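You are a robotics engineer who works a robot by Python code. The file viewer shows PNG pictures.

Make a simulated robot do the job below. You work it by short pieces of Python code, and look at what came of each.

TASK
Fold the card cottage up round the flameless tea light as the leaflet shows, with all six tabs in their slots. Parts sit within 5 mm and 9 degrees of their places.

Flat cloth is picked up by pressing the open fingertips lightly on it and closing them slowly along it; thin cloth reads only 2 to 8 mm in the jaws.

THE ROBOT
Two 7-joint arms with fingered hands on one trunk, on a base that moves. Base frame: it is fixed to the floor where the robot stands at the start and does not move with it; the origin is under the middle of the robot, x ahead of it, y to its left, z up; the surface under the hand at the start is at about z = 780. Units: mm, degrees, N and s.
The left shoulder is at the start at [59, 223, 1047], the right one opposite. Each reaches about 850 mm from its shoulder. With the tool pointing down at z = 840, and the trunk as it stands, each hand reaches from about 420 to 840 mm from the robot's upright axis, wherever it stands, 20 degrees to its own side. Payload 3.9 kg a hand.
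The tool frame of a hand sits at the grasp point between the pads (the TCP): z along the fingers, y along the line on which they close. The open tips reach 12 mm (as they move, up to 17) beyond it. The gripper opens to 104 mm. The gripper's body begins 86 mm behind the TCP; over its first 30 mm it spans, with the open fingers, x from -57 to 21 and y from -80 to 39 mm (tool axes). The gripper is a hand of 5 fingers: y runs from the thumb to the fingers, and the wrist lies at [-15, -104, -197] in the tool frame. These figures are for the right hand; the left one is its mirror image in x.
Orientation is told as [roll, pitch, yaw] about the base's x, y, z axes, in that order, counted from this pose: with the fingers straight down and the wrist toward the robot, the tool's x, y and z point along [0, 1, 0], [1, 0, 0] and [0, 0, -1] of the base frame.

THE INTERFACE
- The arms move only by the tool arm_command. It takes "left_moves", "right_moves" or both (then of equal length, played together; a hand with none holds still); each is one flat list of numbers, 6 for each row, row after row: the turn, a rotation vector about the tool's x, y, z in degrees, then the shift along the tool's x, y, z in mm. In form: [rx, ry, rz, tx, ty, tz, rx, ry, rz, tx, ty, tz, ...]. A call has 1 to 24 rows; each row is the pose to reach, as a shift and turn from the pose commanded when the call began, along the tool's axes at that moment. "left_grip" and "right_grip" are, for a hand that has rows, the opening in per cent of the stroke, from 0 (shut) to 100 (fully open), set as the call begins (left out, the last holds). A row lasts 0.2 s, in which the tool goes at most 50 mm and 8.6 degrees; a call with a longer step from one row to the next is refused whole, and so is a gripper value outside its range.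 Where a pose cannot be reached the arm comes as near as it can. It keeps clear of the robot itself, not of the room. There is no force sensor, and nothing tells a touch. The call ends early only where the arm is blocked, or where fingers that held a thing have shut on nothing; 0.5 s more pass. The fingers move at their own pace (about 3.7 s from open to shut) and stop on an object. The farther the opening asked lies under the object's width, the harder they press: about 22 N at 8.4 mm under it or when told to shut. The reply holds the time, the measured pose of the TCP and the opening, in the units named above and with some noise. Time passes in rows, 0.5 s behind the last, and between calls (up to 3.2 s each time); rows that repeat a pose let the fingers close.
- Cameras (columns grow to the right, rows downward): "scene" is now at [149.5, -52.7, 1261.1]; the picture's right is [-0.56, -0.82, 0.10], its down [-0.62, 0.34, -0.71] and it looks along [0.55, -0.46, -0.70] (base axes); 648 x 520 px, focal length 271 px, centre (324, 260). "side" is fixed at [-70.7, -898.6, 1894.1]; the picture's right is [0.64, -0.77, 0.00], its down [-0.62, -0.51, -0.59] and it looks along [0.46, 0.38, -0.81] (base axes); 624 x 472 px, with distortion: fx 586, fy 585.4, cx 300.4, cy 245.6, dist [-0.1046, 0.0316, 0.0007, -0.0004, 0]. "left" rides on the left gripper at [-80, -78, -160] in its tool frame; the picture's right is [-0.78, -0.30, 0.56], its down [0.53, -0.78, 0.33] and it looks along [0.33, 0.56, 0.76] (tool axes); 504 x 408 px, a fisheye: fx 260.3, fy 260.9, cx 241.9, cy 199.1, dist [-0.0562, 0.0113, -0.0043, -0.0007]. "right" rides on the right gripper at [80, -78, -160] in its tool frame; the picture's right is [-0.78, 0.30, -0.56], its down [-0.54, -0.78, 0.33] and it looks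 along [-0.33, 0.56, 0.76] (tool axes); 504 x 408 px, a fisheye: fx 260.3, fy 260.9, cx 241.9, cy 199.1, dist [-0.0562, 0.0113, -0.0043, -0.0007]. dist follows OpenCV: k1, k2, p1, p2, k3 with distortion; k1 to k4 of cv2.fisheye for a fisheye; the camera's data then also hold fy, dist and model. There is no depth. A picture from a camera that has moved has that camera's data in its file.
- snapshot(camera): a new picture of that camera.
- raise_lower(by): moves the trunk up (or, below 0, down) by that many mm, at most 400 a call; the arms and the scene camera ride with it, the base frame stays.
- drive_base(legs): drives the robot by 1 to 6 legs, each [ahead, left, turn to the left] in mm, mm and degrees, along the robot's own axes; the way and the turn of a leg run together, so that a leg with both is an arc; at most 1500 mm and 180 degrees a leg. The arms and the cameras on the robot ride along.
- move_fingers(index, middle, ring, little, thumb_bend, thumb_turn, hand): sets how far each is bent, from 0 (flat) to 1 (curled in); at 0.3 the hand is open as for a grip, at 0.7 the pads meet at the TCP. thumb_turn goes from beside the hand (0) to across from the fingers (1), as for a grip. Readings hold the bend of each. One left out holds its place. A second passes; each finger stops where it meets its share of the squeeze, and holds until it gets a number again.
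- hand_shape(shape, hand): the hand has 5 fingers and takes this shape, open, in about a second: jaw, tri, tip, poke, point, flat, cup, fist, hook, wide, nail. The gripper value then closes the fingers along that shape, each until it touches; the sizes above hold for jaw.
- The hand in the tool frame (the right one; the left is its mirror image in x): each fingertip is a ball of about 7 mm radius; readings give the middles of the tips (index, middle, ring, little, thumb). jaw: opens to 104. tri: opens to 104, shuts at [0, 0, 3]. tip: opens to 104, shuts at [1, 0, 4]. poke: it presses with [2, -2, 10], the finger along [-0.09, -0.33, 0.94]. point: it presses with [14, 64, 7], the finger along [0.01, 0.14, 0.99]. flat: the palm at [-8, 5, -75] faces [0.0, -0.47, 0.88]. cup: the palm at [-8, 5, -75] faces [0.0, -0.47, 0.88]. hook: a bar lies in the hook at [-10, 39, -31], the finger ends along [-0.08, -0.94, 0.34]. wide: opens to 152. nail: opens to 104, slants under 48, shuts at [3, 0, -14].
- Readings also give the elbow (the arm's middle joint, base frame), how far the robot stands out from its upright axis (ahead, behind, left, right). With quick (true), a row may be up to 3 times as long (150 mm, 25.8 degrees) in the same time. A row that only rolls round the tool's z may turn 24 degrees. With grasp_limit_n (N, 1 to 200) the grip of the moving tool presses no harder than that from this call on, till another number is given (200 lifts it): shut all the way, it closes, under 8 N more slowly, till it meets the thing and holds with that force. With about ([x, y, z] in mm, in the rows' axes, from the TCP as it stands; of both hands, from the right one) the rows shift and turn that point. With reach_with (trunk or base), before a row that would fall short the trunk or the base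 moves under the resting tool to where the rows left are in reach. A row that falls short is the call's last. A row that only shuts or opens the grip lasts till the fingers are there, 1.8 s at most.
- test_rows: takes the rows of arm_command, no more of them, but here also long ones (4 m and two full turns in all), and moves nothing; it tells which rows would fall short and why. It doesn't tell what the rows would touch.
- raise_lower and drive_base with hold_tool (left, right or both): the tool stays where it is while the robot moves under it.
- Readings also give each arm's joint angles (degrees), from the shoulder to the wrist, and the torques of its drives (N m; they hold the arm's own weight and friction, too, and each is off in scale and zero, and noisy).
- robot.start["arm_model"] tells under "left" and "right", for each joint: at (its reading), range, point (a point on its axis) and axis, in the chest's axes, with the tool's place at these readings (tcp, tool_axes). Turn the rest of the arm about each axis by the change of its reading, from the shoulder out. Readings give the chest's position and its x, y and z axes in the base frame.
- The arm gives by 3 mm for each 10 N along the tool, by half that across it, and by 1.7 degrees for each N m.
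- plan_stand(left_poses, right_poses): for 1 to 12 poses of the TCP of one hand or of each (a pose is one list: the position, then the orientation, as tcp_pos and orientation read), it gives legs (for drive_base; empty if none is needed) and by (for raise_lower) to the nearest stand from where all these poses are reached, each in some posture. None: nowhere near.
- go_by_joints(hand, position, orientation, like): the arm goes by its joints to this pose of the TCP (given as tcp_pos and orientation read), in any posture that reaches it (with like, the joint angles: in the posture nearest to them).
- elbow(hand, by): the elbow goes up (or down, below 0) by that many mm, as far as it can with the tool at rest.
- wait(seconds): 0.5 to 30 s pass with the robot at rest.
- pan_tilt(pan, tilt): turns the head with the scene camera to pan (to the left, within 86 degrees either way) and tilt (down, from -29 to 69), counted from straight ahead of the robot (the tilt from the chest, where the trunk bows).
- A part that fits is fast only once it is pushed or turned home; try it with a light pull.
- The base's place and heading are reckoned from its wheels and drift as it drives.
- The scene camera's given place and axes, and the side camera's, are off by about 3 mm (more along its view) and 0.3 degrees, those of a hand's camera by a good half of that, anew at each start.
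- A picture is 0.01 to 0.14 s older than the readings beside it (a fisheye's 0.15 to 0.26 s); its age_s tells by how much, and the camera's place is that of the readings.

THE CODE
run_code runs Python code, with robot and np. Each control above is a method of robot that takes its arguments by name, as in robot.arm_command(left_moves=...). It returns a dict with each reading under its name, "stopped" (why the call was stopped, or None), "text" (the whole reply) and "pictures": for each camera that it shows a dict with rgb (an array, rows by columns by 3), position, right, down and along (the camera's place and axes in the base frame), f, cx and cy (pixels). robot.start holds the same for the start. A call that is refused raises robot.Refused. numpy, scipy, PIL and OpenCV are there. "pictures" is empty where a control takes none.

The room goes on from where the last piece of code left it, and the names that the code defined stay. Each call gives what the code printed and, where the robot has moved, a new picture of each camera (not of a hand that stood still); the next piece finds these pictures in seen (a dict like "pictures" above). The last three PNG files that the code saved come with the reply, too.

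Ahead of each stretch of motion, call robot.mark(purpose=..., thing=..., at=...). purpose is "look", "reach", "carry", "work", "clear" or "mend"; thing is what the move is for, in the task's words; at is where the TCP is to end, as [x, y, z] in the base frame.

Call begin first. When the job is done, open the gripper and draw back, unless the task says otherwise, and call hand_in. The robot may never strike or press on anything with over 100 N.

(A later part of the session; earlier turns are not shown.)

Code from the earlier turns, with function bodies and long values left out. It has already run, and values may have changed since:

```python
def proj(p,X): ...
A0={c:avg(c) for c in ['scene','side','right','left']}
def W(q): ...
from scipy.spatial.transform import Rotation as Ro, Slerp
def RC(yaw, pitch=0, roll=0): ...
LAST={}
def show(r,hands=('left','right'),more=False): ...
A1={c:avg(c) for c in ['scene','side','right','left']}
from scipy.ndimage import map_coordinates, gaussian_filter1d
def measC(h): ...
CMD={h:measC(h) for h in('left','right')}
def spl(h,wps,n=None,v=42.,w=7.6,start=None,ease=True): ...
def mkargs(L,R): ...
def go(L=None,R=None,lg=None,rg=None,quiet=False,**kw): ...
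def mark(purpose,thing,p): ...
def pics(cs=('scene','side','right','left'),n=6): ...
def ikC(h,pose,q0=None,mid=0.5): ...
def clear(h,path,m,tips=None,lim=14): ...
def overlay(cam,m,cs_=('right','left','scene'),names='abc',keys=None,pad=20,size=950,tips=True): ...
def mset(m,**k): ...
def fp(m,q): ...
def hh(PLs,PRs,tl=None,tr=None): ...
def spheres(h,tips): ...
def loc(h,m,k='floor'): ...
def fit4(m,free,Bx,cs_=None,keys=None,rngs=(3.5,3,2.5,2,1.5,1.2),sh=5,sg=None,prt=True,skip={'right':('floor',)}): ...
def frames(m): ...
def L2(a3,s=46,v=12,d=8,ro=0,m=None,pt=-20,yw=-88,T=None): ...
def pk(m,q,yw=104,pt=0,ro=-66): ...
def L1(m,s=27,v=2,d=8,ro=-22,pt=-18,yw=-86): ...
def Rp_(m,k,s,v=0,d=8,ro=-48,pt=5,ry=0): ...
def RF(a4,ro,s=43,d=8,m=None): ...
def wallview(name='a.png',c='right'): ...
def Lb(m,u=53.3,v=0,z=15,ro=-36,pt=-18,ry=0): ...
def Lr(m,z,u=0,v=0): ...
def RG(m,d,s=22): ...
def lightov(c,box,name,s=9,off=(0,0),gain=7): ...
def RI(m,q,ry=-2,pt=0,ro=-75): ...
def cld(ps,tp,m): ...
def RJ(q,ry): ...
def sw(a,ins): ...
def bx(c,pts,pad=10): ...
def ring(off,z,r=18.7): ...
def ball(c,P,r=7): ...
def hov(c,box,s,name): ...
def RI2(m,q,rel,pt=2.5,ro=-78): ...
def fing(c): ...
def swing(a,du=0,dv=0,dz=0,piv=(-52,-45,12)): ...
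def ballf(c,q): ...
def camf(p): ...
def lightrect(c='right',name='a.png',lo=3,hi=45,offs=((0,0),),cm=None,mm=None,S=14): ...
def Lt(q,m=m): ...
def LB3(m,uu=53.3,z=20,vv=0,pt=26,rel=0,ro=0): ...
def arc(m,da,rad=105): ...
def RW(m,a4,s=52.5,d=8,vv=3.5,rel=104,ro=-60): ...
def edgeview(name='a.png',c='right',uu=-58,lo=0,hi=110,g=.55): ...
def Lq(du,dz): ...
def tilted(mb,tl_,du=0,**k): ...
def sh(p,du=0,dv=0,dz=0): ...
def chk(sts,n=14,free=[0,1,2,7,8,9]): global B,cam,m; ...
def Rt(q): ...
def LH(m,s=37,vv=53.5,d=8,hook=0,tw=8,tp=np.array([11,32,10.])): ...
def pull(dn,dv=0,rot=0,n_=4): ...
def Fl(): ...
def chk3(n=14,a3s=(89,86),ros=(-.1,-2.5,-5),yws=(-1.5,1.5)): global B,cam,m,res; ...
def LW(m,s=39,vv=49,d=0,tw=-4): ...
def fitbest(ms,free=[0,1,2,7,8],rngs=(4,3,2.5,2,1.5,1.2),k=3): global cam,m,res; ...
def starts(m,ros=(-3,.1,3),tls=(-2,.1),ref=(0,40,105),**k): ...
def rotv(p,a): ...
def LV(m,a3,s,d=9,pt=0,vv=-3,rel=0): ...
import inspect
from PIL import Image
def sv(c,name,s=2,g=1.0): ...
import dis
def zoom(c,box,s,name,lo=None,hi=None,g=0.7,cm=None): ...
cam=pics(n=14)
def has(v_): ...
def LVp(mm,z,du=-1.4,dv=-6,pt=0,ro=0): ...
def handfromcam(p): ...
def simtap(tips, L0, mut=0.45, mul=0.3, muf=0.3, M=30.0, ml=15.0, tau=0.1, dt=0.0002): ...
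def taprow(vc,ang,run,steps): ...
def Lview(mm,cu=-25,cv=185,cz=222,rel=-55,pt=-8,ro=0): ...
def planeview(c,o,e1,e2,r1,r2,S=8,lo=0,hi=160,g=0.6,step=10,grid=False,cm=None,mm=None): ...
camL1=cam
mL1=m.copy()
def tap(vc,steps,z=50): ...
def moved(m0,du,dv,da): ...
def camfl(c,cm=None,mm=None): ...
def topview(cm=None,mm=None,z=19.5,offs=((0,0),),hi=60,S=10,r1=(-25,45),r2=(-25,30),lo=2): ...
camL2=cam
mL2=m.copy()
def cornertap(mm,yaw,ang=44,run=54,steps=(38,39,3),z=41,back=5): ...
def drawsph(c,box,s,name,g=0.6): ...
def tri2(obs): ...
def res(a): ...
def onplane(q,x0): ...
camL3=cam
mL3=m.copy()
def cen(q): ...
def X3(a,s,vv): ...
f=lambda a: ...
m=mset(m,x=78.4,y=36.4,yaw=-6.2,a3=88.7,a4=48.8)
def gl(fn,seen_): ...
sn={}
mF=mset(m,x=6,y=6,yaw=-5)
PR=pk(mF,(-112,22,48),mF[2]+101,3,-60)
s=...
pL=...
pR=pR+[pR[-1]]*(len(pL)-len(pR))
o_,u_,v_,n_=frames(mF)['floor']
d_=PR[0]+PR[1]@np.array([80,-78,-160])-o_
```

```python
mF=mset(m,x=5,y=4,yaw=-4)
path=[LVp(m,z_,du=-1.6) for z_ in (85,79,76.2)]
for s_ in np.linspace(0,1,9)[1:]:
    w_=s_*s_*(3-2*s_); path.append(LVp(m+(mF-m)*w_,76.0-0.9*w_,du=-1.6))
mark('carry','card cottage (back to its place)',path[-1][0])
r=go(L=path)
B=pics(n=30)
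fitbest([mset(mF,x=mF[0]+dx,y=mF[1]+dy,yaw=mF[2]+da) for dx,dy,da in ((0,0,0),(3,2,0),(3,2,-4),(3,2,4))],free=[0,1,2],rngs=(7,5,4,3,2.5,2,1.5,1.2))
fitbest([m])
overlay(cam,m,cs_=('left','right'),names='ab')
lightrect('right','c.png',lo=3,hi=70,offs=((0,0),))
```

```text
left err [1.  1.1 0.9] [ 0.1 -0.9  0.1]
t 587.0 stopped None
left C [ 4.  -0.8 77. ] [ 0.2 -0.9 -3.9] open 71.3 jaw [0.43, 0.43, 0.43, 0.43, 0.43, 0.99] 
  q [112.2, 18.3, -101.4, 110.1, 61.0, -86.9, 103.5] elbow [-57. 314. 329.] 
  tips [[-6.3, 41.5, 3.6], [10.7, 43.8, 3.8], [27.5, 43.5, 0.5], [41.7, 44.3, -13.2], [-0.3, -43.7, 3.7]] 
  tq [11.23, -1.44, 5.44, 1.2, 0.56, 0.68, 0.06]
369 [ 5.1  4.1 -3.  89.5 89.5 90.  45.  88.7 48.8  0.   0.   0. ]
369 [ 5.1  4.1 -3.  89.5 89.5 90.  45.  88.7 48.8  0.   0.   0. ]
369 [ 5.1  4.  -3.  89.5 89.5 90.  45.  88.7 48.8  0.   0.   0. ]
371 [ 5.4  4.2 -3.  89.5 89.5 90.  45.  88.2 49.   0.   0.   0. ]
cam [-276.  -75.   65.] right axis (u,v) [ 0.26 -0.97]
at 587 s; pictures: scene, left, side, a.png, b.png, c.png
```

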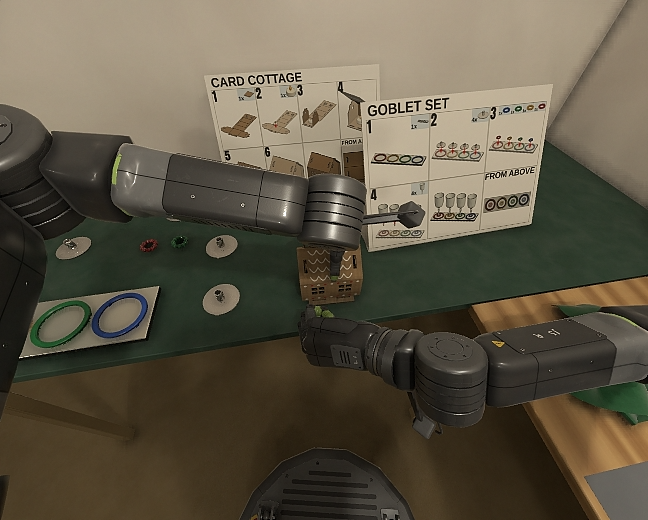

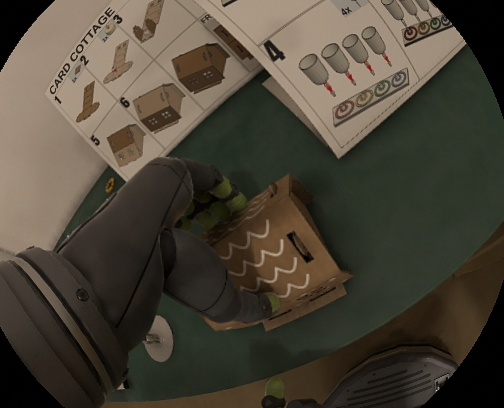

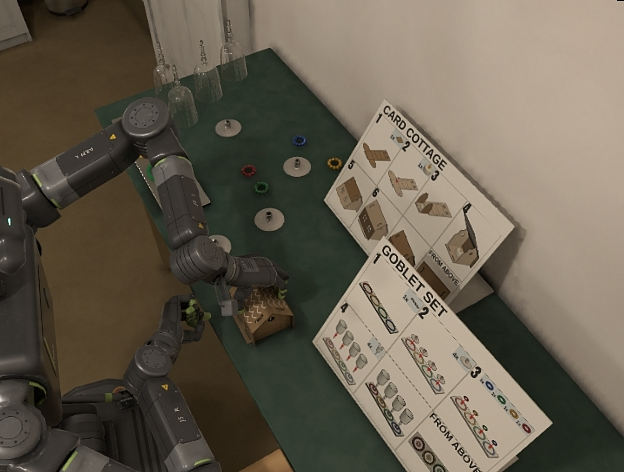

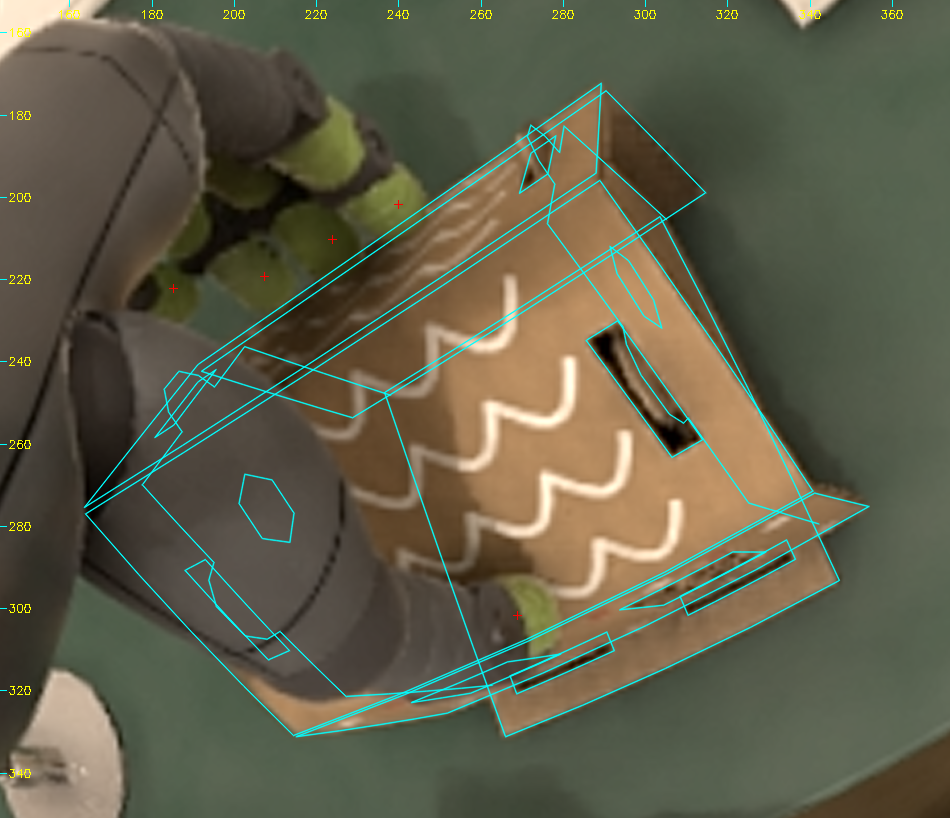

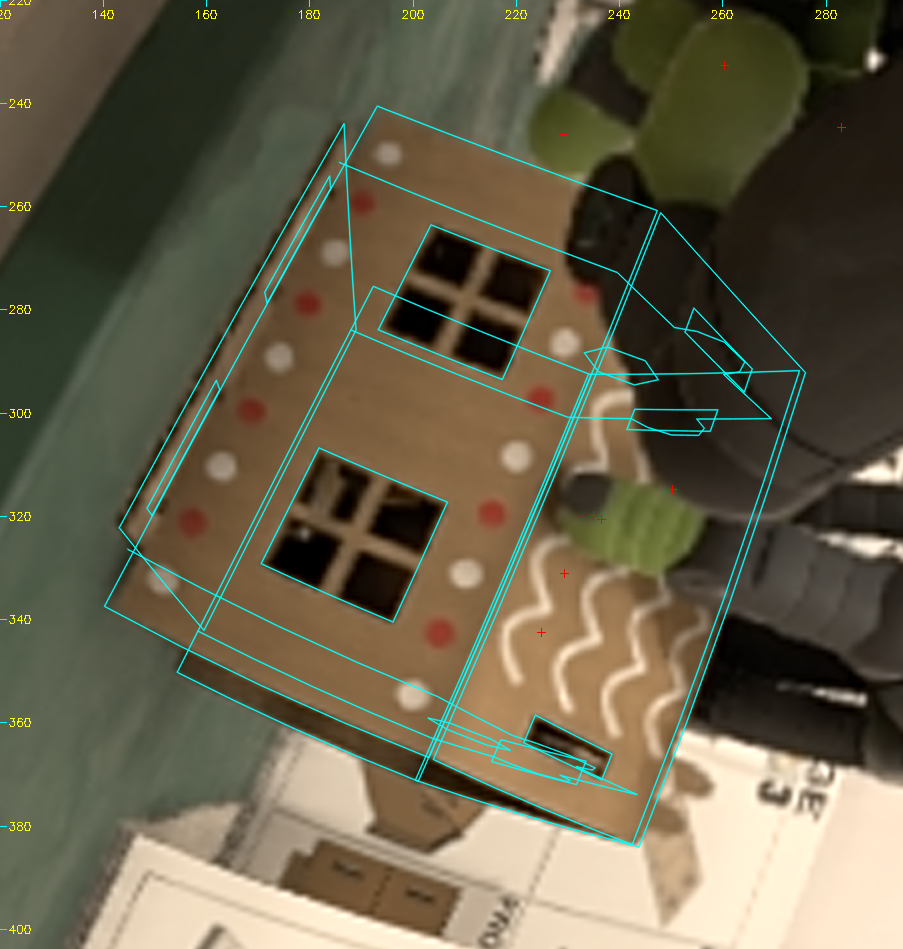

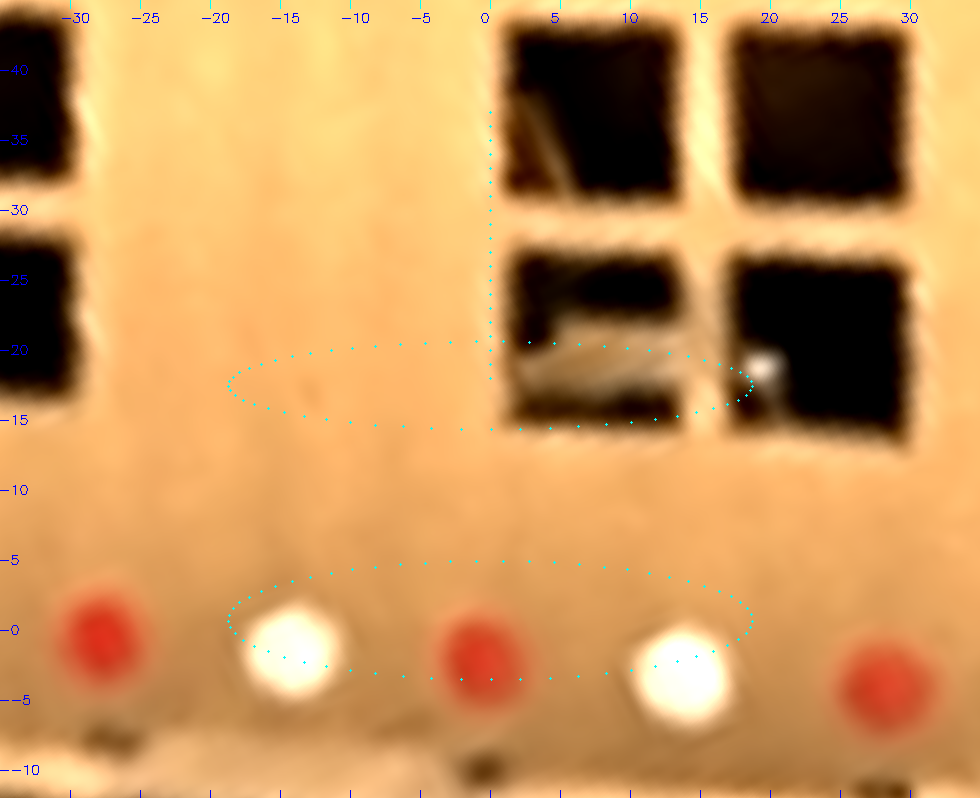

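```python
k=0.7071
def slotv(c,sgn,cm=None,mm=None,hi=200):
    print(c,sgn,camfl(c,cm,mm).round(0))
    return planeview(c,(-1.6,0,107.2),(0,sgn,0),(-k,0,-k),(36,62),(14,50),S=13,hi=hi,step=5,cm=cm,mm=mm,g=0.7)
row1=[slotv('right',-1),slotv('scene',-1),slotv('scene',-1,camL1,mL1),slotv('scene',-1,camL2,mL2)]
row2=[slotv('scene',1),slotv('scene',1,camL1,mL1),slotv('scene',1,camL2,mL2),slotv('scene',1,camL3,mL3)]
Image.fromarray(np.vstack([np.hstack(row1),np.hstack(row2)])).save('a.png')
print(camfl('left'))
Image.fromarray(planeview('left',(0,0,2),(0,-1,0),(1,0,0),(-50,62),(-62,-34),S=10,hi=150,step=5)).save('b.png')
```

```text
right -1 [-276.  -75.   66.]
scene -1 [-330.   44.  467.]
scene -1 [-309.  -95.  469.]
scene -1 [-376.  -28.  467.]
scene 1 [-330.   44.  467.]
scene 1 [-309.  -95.  469.]
scene 1 [-376.  -28.  467.]
scene 1 [-400.  -14.  468.]
[-80.82531859 -85.90080263 236.82861907]
at 587 s; pictures: a.png, b.png
```

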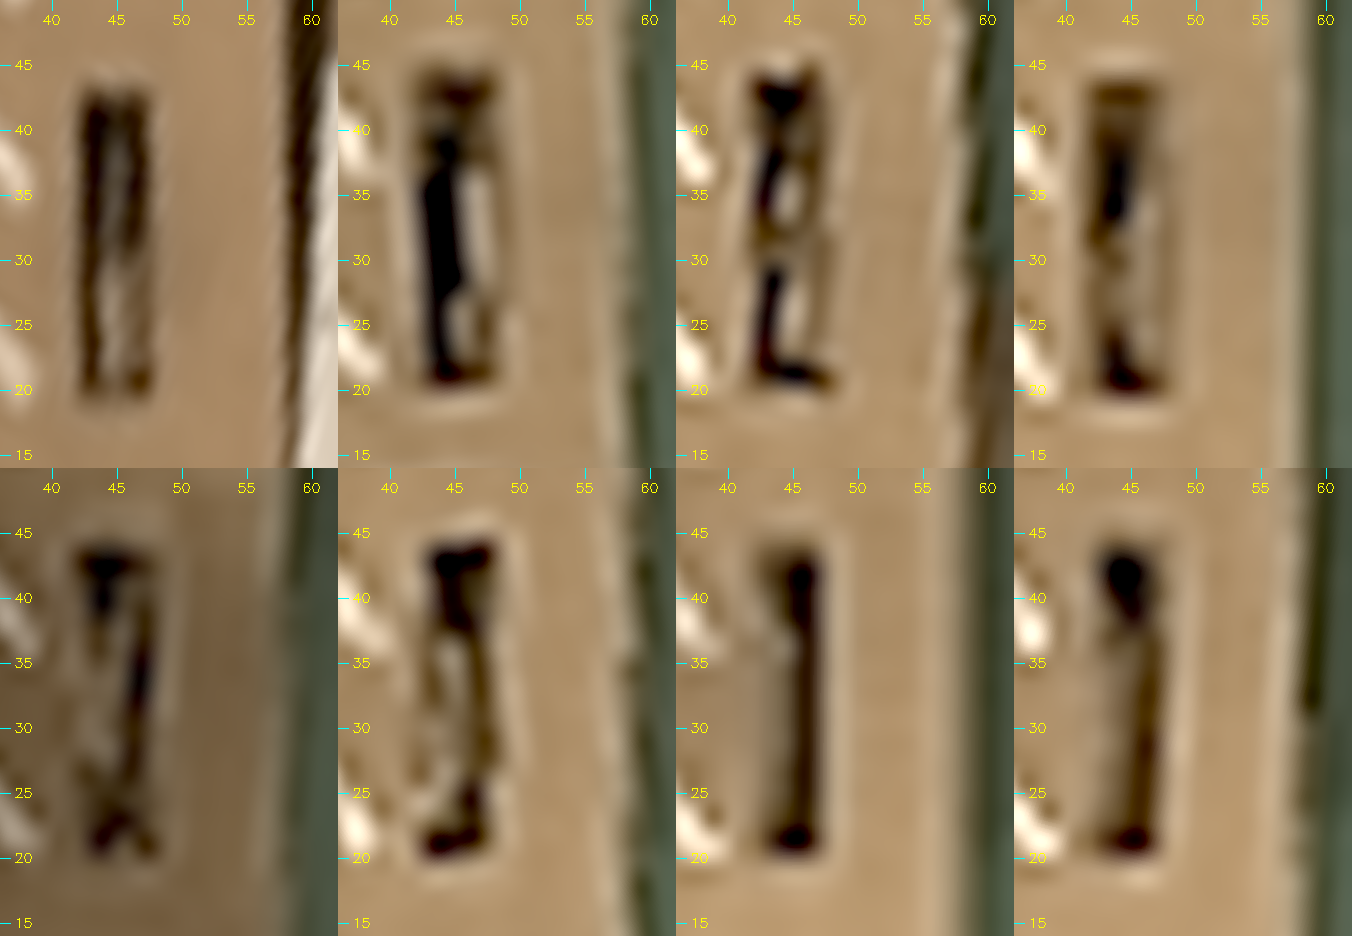

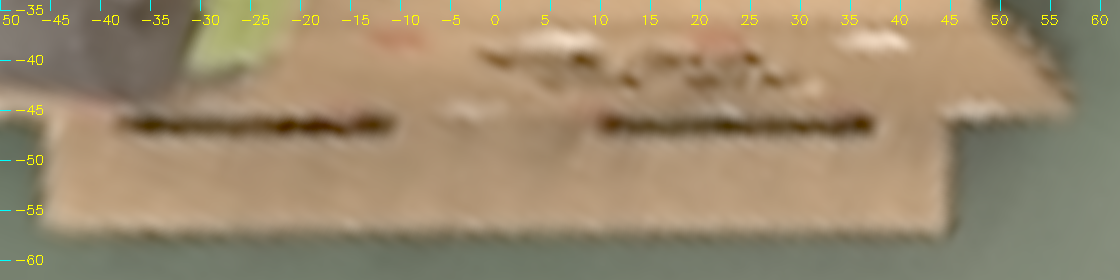

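```python
def prof(cm_,X0,e1,e2,r1,r2):
    a_=np.arange(r1[0],r1[1],0.1); b_=np.arange(r2[0],r2[1],0.5)
    P_=X0+a_[:,None,None]*e1+b_[None,:,None]*e2
    q_=proj(cm_,W(P_.reshape(-1,3)))
    I_=np.array(cm_.get('rgbf',cm_['rgb']),float)[...,0]
    return a_,map_coordinates(I_,[q_[:,1],q_[:,0]],order=3).reshape(P_.shape[:2]).mean(1)
def edges(a_,y_):
    hi_=np.median(y_[(a_>-54)&(a_<-51)]); th=(hi_+max(y_.min(),15))/2
    return [round(float(a_[i]),1) for i in np.nonzero(np.diff((y_>th).astype(int)))[0]],round(hi_),round(y_.min())
o_,u_,v_,n_=frames(m)['floor']
for r2 in ((-32,-16),(16,32)):
    print('closed',edges(*prof(cam['left'],o_+n_,u_,v_,(-62,-40),r2)))
ex,ey=np.eye(3)[:2]
for nm_,c in (('A1','left'),('A0','right'),('A0','left'),('A1','right'),('A0','scene')):
    for r2 in ((-32,-16),(16,32)):
        print(nm_,c,edges(*prof(globals()[nm_][c],np.array([0,0,2.]),ex,ey,(-64,-34),r2)))
a_,y_=prof(A0['right'],np.array([0,0,2.]),ex,ey,(-30,30),(-3,3)); print('ring',a_[a_<0][np.argmax(y_[a_<0])],a_[a_>0][np.argmax(y_[a_>0])])
a_,y_=prof(A1['left'],np.array([0,0,2.]),ex,ey,(-30,30),(-6,0)); print('ring',a_[a_<0][np.argmax(y_[a_<0])],a_[a_>0][np.argmax(y_[a_>0])])
```

```text
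closed ([-57.3, -47.7, -45.6], 87, 28)
closed ([-57.3, -47.7, -45.8], 80, 27)
A1 left ([-56.3, -46.8, -42.0], 122, 44)
A1 left ([-56.1], 120, 45)
A0 right ([-59.4, -49.6, -44.9], 117, 46)
A0 right ([-59.3, -49.6, -44.9], 111, 45)
A0 left ([], 0, 0)
A0 left ([], 0, 0)
A1 right ([-58.3, -48.6, -44.0], 117, 43)
A1 right ([-58.3, -48.4, -44.0], 114, 42)
A0 scene ([-57.8, -47.4, -43.4], 115, 30)
A0 scene ([-57.9, -47.5, -43.7], 106, 31)
ring -22.29999999999989 18.50000000000069
ring -18.599999999999838 21.30000000000073
at 587 s; pictures: none, as the robot has not moved
```

```python
PV=Lview(m,cu=0,cv=262,cz=284,rel=-55,pt=-10)
pL=spl('left',[LVp(m,105,du=-1.6,dv=-2),(np.array(fp(m,(22,70,140))),RC(m[2]-16,-3,0)),PV])
PE=(np.array([-128.,20,175]),RC(88,3,-50))
pR=spl('right',[PE],n=len(pL)-3); pR=[CMD['right']]*3+pR
for h,p_ in (('left',PV),('right',PE)):
    s=ikC(h,p_); print(p_[0].round(0),s[0].round(0),round(s[1],1),np.round(s[2][3]))
print(len(pL)); clear('left',pL,m,lim=50); clear('right',pR,m,lim=60); hh(pL,pR)
cl=[min(np.linalg.norm((a_[0]+a_[1]@np.array([-80,-78,-160]))-(b_[0]+spheres('right',LAST['right_fingertips'])[0]@b_[1].T),axis=1)) for a_,b_ in zip(pL,pR)]
print(np.round(cl))
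print(robot.test_rows(**mkargs(pL,pR))['text'][:300])
```

```text
[142. 220. 141.] [ 93.  61. -71.  92. 100. -58. -17.] 0.0 [-145.  533.  251.]
[-128.   20.  175.] [107.  37. -80. 144.  56. -63.  -1.] 12.2 [-252. -369.  303.]
11
left {'gl': (20.3, 'rT', 0), 'gr': (29.3, 'iT', 0), 'back': (24.1, 'mT', 0), 'r1': (11.5, 'iT', 0), 'r2': (12.0, 't1.0', 0), 'front': (21.2, 't1.0', 0)}
right {'r2': (56.3, 'iT', 2), 'front': (55.2, 'iT', 0), 'table': (42.0, 'iT', 0)}
hands (64.4, 't0.8', 'lD', 0)
[158. 168. 177. 175. 162. 163. 178. 204. 236. 266. 280.]
right hand would fall short: row 6, 7, 8, 9, 10, 11 (row 6: joint 4 at its end (1 is at the shoulder); short by 19.0 mm and 2.0 degrees; the last pose is in reach with the trunk moved by 100.0 mm; with reach_with the robot looks for a place from which the rows are in reach)
left fingertips at the la
at 587 s; pictures: scene, side
```

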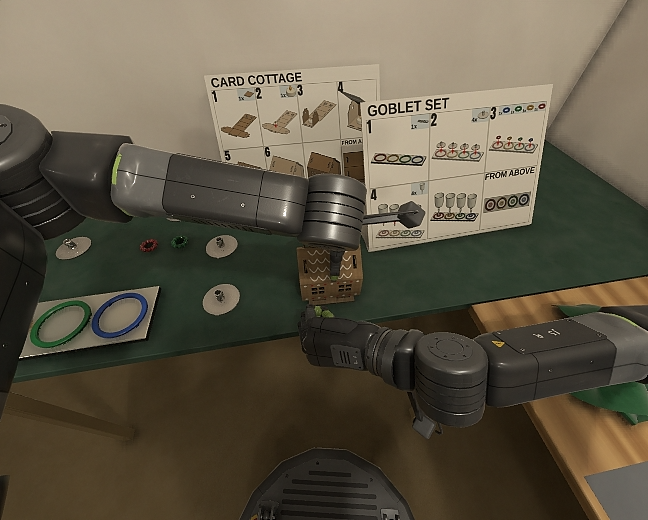

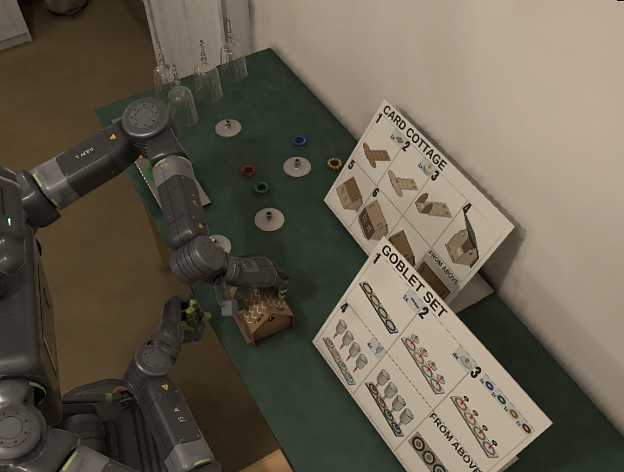

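```python
mark('clear','card cottage',PV[0])
r=go(L=pL,lg=100)
B=pics(n=40)
fitbest([m,moved(m,0,1.5,0)],free=[0,1,2]); fitbest([m])
zoom('left',bx('left',[fp(m,(a_,b_,c_)) for a_ in(-57,46) for b_ in(-58,58) for c_ in(0,90)],4),8,'a.png',g=0.6)
lightrect('right','b.png',lo=3,hi=70,offs=((0,0),))
print(camfl('left'))
Image.fromarray(topview(offs=((0,0),),S=16,r1=(-25,25),r2=(-25,25))).save('c.png')
```

```text
left err [-1.3 -1.2 -1.4] [ 0.2  0.  -0.3]
t 590.3 stopped None
left C [140.9 218.4 139.6] [  0.1  -9.8 -58.3] open 102.9 jaw [0.31, 0.3, 0.3, 0.33, 0.3, 0.97] 
  q [108.2, 61.8, -92.3, 92.6, 108.0, -49.7, -19.3] elbow [-153.  537.  288.] 
  tips [[-6.2, 56.7, 3.4], [11.7, 58.7, 4.0], [26.9, 58.9, 0.7], [43.5, 54.8, -18.6], [-0.2, -59.1, 2.1]] 
  tq [12.69, -1.32, 8.25, 0.2, 0.13, 1.05, 0.12]
446 [ 4.5  2.5 -3.8 89.5 89.5 90.  45.  88.2 49.   0.   0.   0. ]
445 [ 4.6  2.5 -3.8 89.5 89.5 90.  45.  88.2 49.   0.   0.   0. ]
448 [ 4.4  2.5 -3.8 89.5 89.5 90.  45.  88.3 49.2  0.   0.   0. ]
cam [-272.  -76.   65.] right axis (u,v) [ 0.27 -0.96]
[ -4.12048915 261.49268921 283.10117822]
at 590 s; pictures: scene, left, side, a.png, b.png, c.png
```

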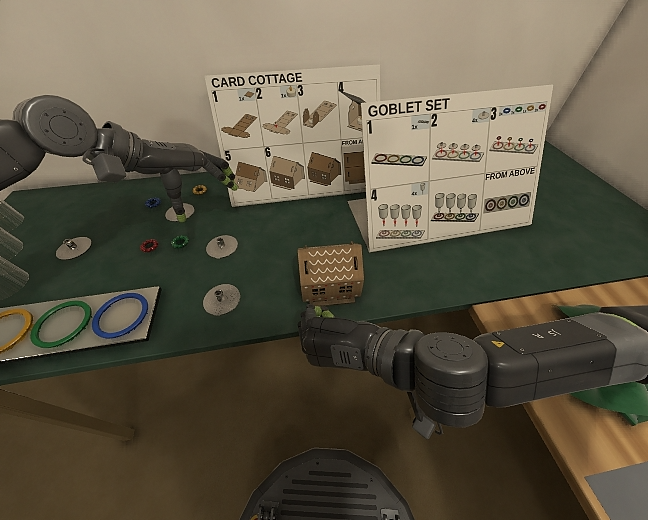

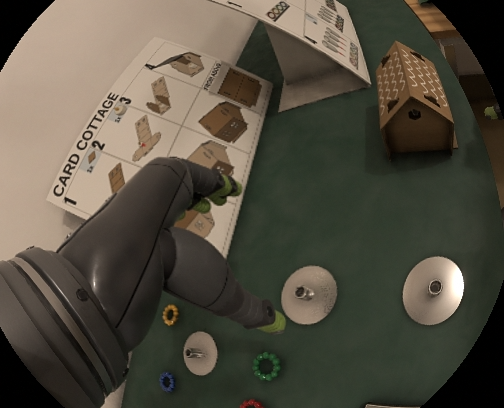

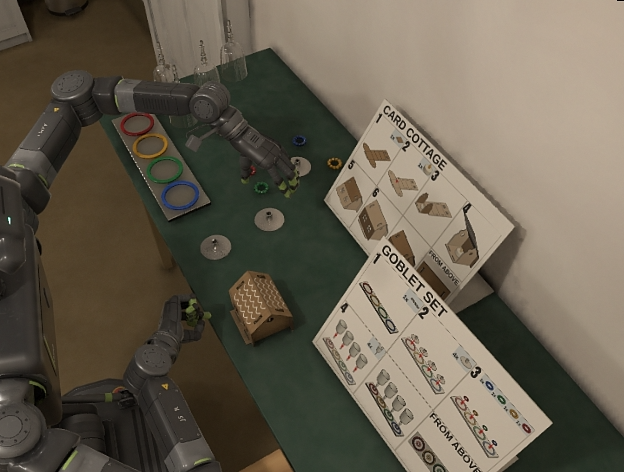

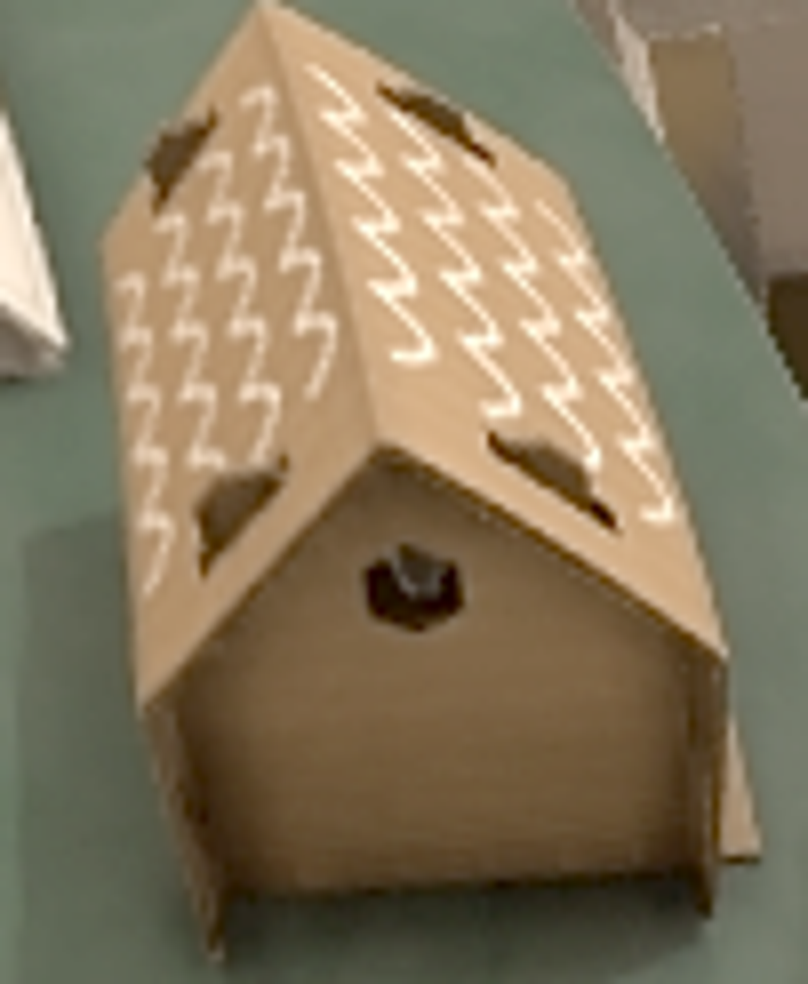

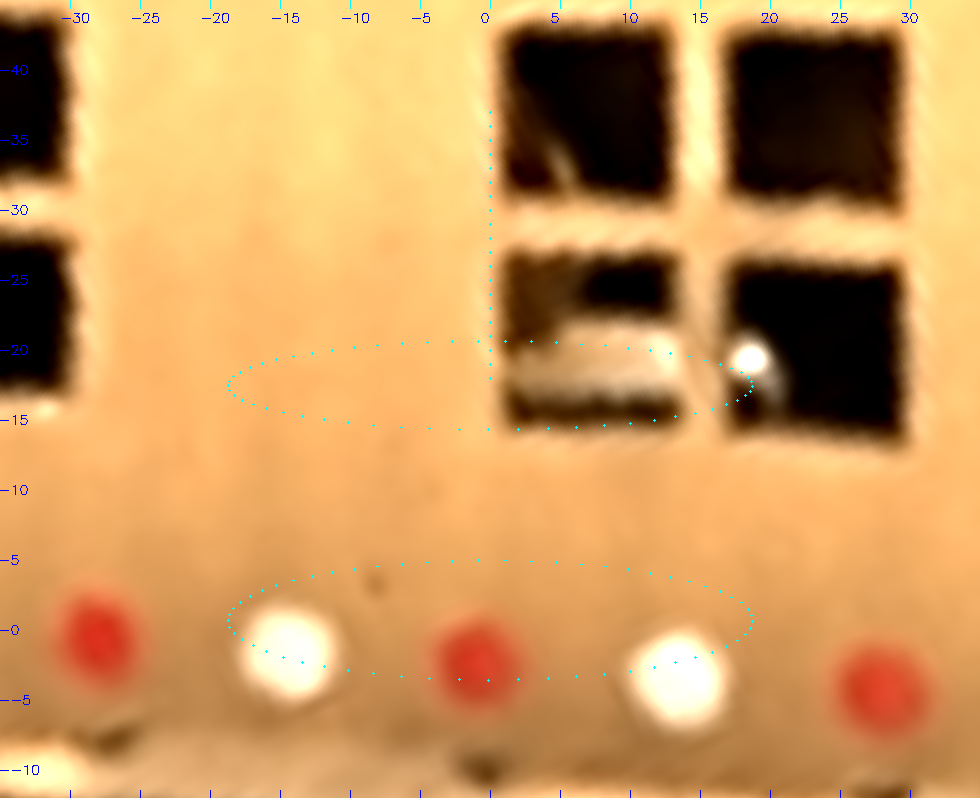

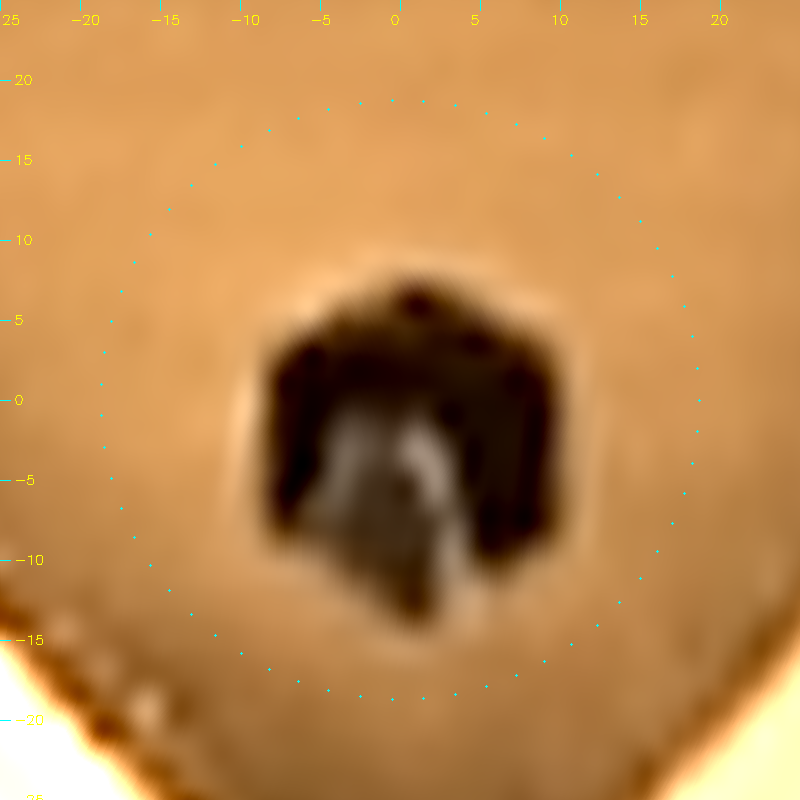

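```python
a_=np.array(robot.start['pictures']['side']['rgb']).astype(np.uint8); b_=np.array(cam['side']['rgb']).astype(np.uint8)
Image.fromarray(np.hstack([a_[:,90:560],b_[:,90:560]])).resize((1504,755),Image.LANCZOS).save('a.png')
for PE in [(np.array([-135.,100,130]),RC(102,3,-60)),(np.array([-140.,115,150]),RC(104,3,-58)),(np.array([-150.,120,130]),RC(106,3,-56))]:
    s=ikC('right',PE); print(PE[0],s[0].round(0),round(s[1],1),np.round(s[2][3]))
    pR=spl('right',[PE],n=6); clear('right',pR,m,lim=90); clear('right',[PE],m,lim=200)
    print(robot.test_rows(**mkargs(None,pR))['text'][:120])
print(np.round(ikC('left',CMD['left'])[2]))
```

```text
[-135.  100.  130.] [ 95.  26. -91. 144.  27. -58.  -3.] 6.4 [-210. -323.  242.]
right {'floor': (71.9, 'iT', 0), 'gl': (62.9, 'iT', 0), 'r2': (58.6, 'iT', 0), 'front': (58.6, 'iT', 0), 'table': (51.5, 'iT', 0)}
right {'floor': (150.8, 'iT', 0), 'gl': (120.3, 'iT', 0), 'gr': (172.7, 'iT', 0), 'back': (193.2, 'iT', 0), 'r1': (139.7, 'iT', 0), 'r2': (112.1, 'iT', 0), 'front': (112.1, 'iT', 0), 'table': (124.7, 'iT', 0), 'flame': (182.5, 'iT', 0), 'light': (177.4, 'iT', 0), 'foot': (191.9, 'iD', 0)}
right hand would fall short: row 4, 5, 6 (row 4: joint 4 at its end (1 is at the shoulder); short by 11.0 mm and 1.0 deg
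[-140.  115.  150.] [ 98.  24. -86. 144.  35. -59.  -4.] 0.0 [-201. -311.  256.]
right {'floor': (74.1, 'iT', 0), 'gl': (63.4, 'iT', 0), 'r2': (59.2, 'iT', 0), 'front': (59.2, 'iT', 0), 'table': (53.9, 'iT', 0)}
right {'floor': (174.3, 'iT', 0), 'gl': (138.7, 'iT', 0), 'gr': (193.2, 'iT', 0), 'r1': (153.0, 'iT', 0), 'r2': (132.4, 'iT', 0), 'front': (132.4, 'iT', 0), 'table': (145.3, 'iT', 0), 'foot': (198.8, 'iT', 0)}
every row is in reach
right fingertips at the last pose, as now bent (base frame): [[267.0, -282.0, 926.0], [230.0, -281
[-150.  120.  130.] [ 95.  23. -88. 144.  34. -58.  -5.] 0.0 [-201. -308.  243.]
right {'floor': (73.3, 'iT', 0), 'gl': (64.5, 'iT', 0), 'r2': (60.5, 'iT', 0), 'front': (60.5, 'iT', 0), 'table': (51.8, 'iT', 0)}
right {'floor': (166.3, 'iT', 0), 'gl': (140.5, 'iT', 0), 'gr': (196.2, 'iT', 0), 'r1': (160.4, 'iT', 0), 'r2': (131.4, 'iT', 0), 'front': (131.4, 'iT', 0), 'table': (129.5, 'iT', 0), 'light': (197.6, 'iT', 0), 'foot': (192.4, 'iT', 0)}
every row is in reach
right fingertips at the last pose, as now bent (base frame): [[259.0, -274.0, 906.0], [223.0, -274
[[-394.  236.  266.]
 [-379.  304.  265.]
 [-314.  378.  270.]
 [-150.  539.  282.]
 [ -66.  487.  294.]
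 [  82.  347.  317.]
 [ 104.  313.  279.]]
at 590 s; pictures: scene, side, a.png
```

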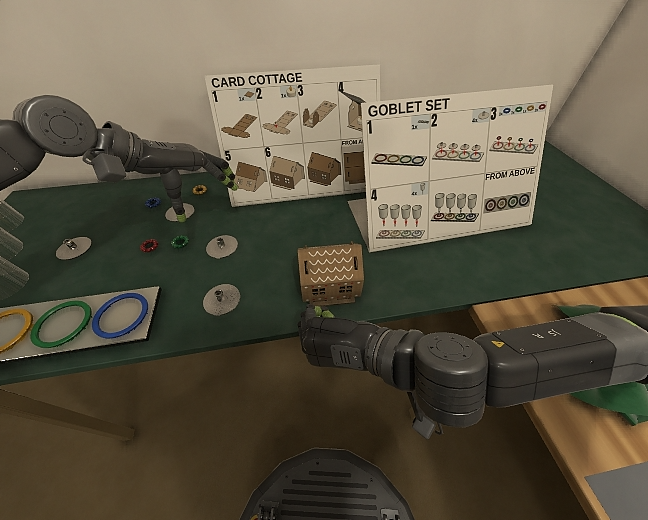

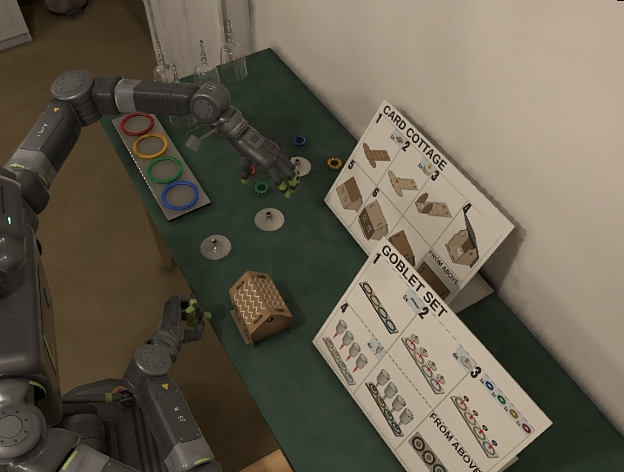

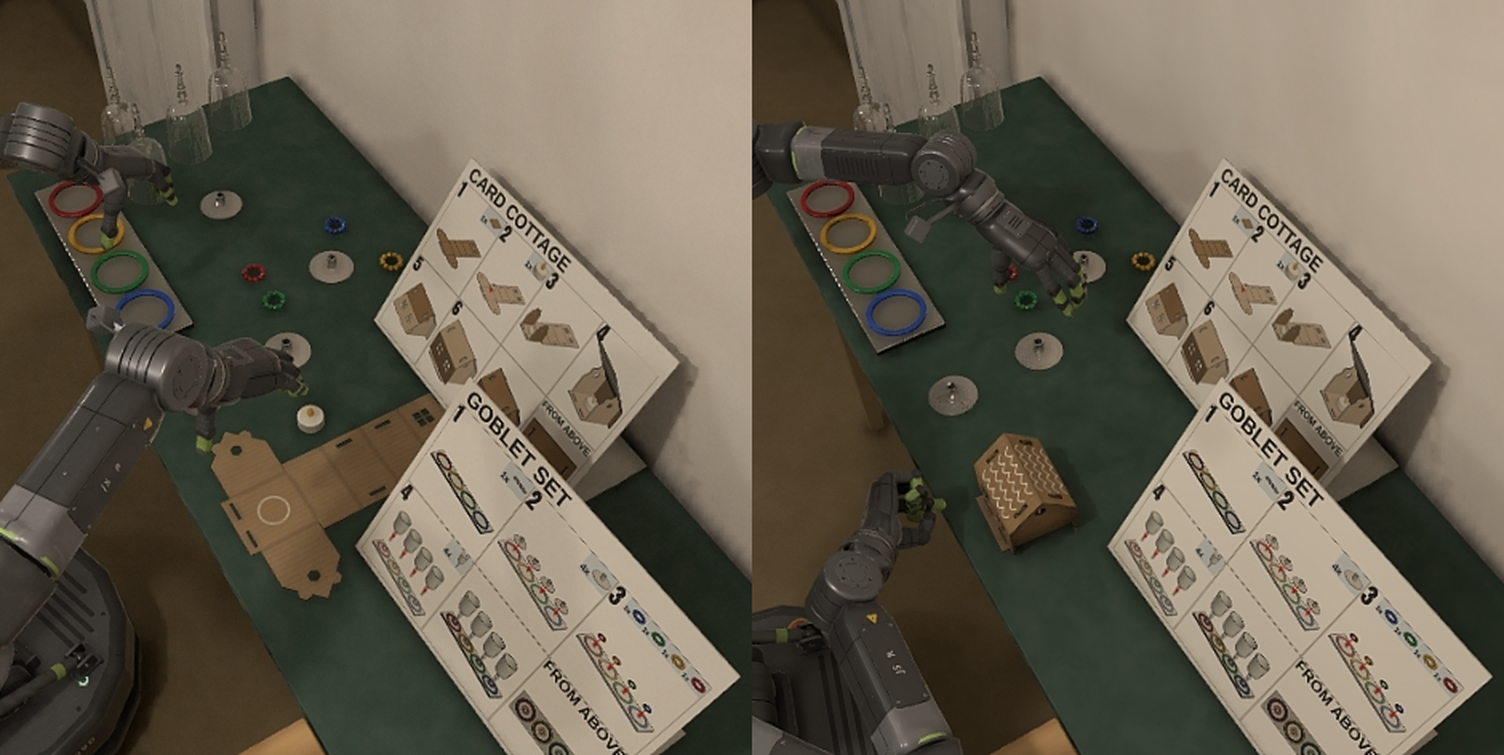

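```python
PE=(np.array([-140.,118,150]),RC(104,3,-58))
pR=spl('right',[PE],n=6)
mark('clear','card cottage',PE[0])
r=go(R=pR,rg=100)
B=pics(n=24)
fitbest([m])
zoom('scene',(285,232,380,315),10,'a.png',lo=0,hi=230,g=0.8)
zoom('side',(220,262,305,355),9,'b.png',lo=0,hi=200,g=0.7)
```

```text
right err [ 1.7  1.5 -1.6] [ 0.1 -0.2  0. ]
t 592.6 stopped None
right C [-138.3  119.5  148.4] [-58.2   2.9 104. ] open 0.0 poke [0.71, 0.93, 0.95, 0.96, 1.0, 1.0] 
  q [98.1, 23.3, -87.1, 143.1, 34.3, -58.4, -3.6] elbow [-204. -310.  255.] 
  tips [[1.7, 0.6, 3.6], [-8.7, -4.2, -47.0], [-25.3, -6.9, -54.6], [-37.3, -8.4, -61.4], [6.2, -2.3, -41.4]] 
  tq [11.79, -0.23, 5.4, 0.5, -0.86, 0.41, -0.03]
440 [ 4.1  3.  -3.9 89.5 89.5 90.  45.  88.7 47.8  0.   0.   0. ]
at 593 s; pictures: scene, right, side, a.png, b.png
```

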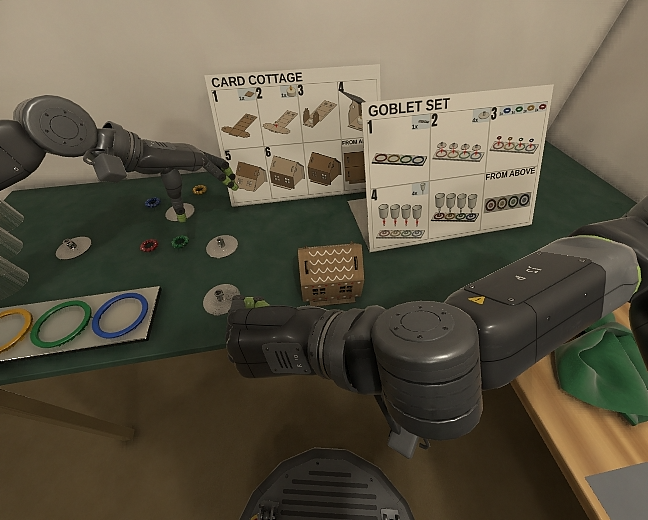

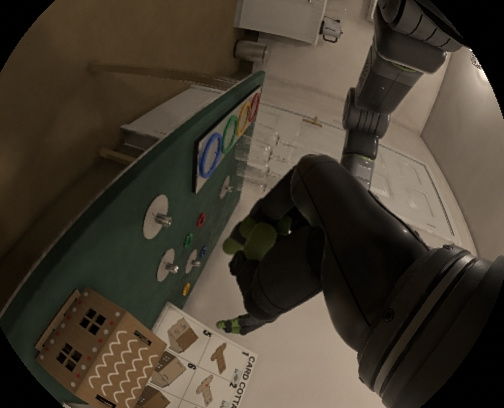

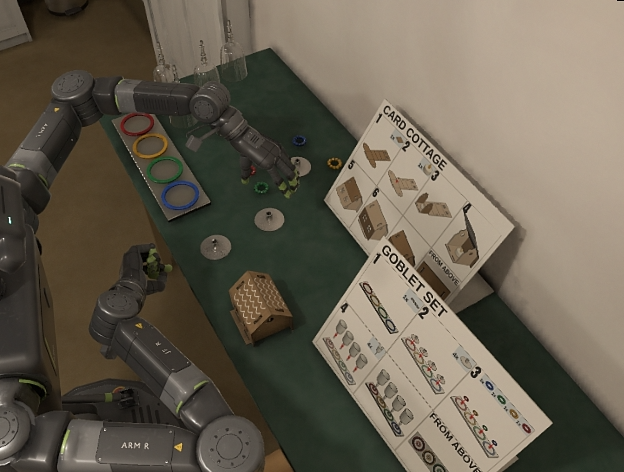

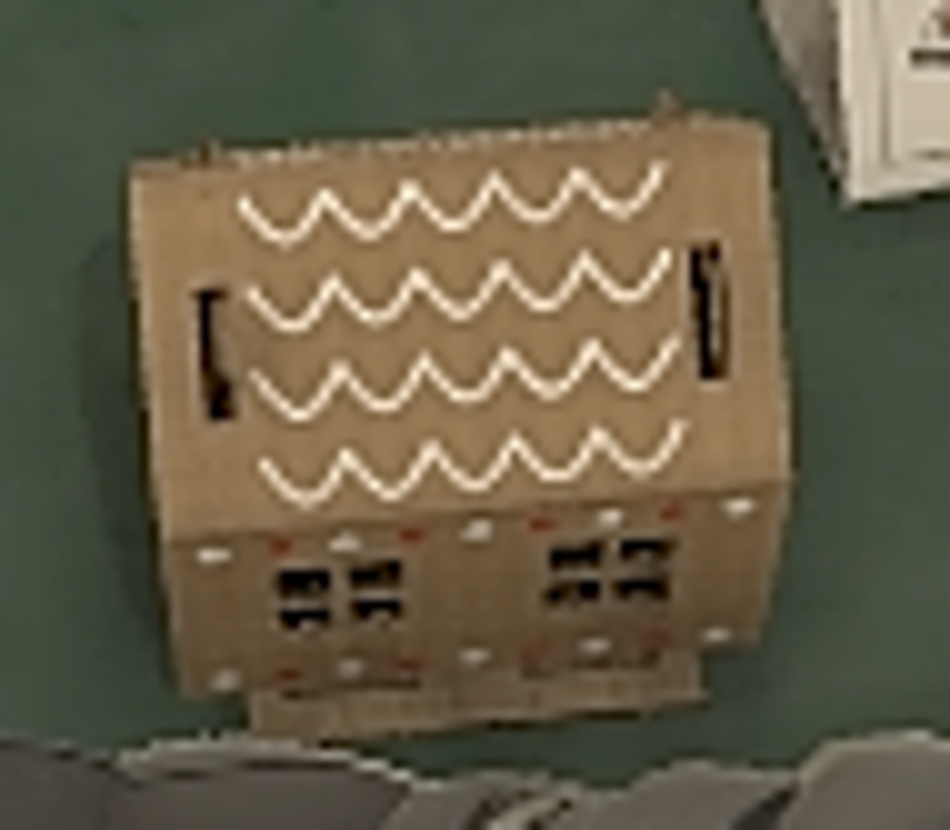

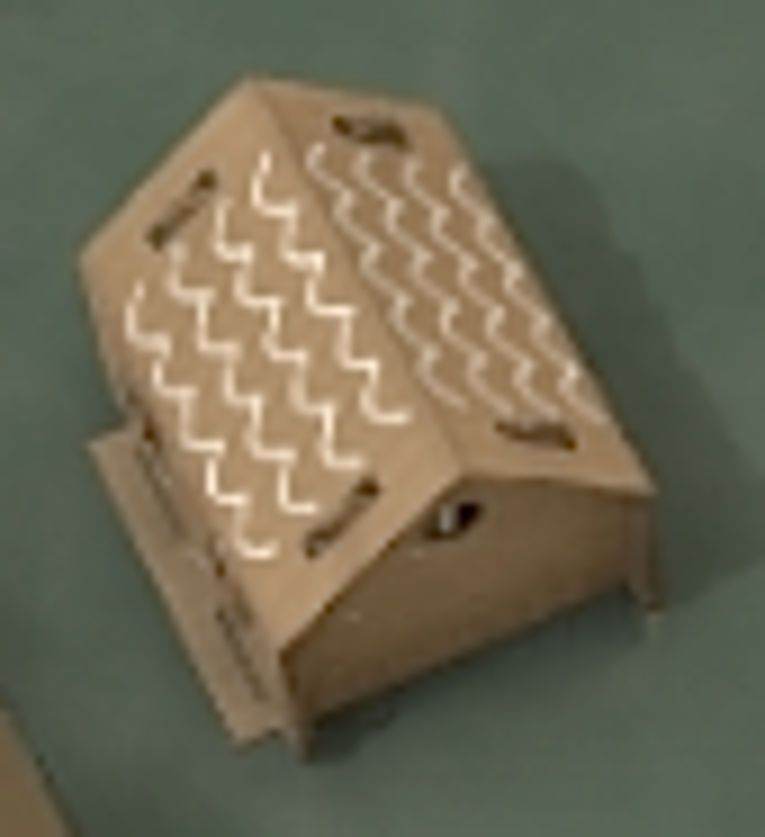

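```python
mark('clear','card cottage',CMD['right'][0])
r=robot.hand_shape(shape='jaw',hand='right'); show(r,('right',))
B=pics(n=16); fitbest([m])
zoom('right',(20,275,180,408),6,'a.png',g=0.7)
```

```text
t 593.5 stopped None
right C [-138.2  119.6  148.4] [-58.2   2.9 104.1] open 94.5 jaw [0.32, 0.35, 0.36, 0.4, 0.34, 0.98] 
  q [98.2, 23.3, -87.1, 143.1, 34.4, -58.5, -3.6] elbow [-204. -310.  255.] 
  tips [[5.5, 56.0, 4.6], [-11.3, 52.6, 4.0], [-27.3, 51.9, 1.8], [-44.1, 46.7, -13.3], [1.0, -54.5, 2.7]] 
  tq [12.11, -0.45, 5.6, 0.58, -0.92, 0.49, -0.02]
438 [ 4.2  3.3 -3.9 89.5 89.5 90.  45.  88.7 47.8  0.   0.   0. ]
at 594 s; pictures: scene, right, side, a.png
```

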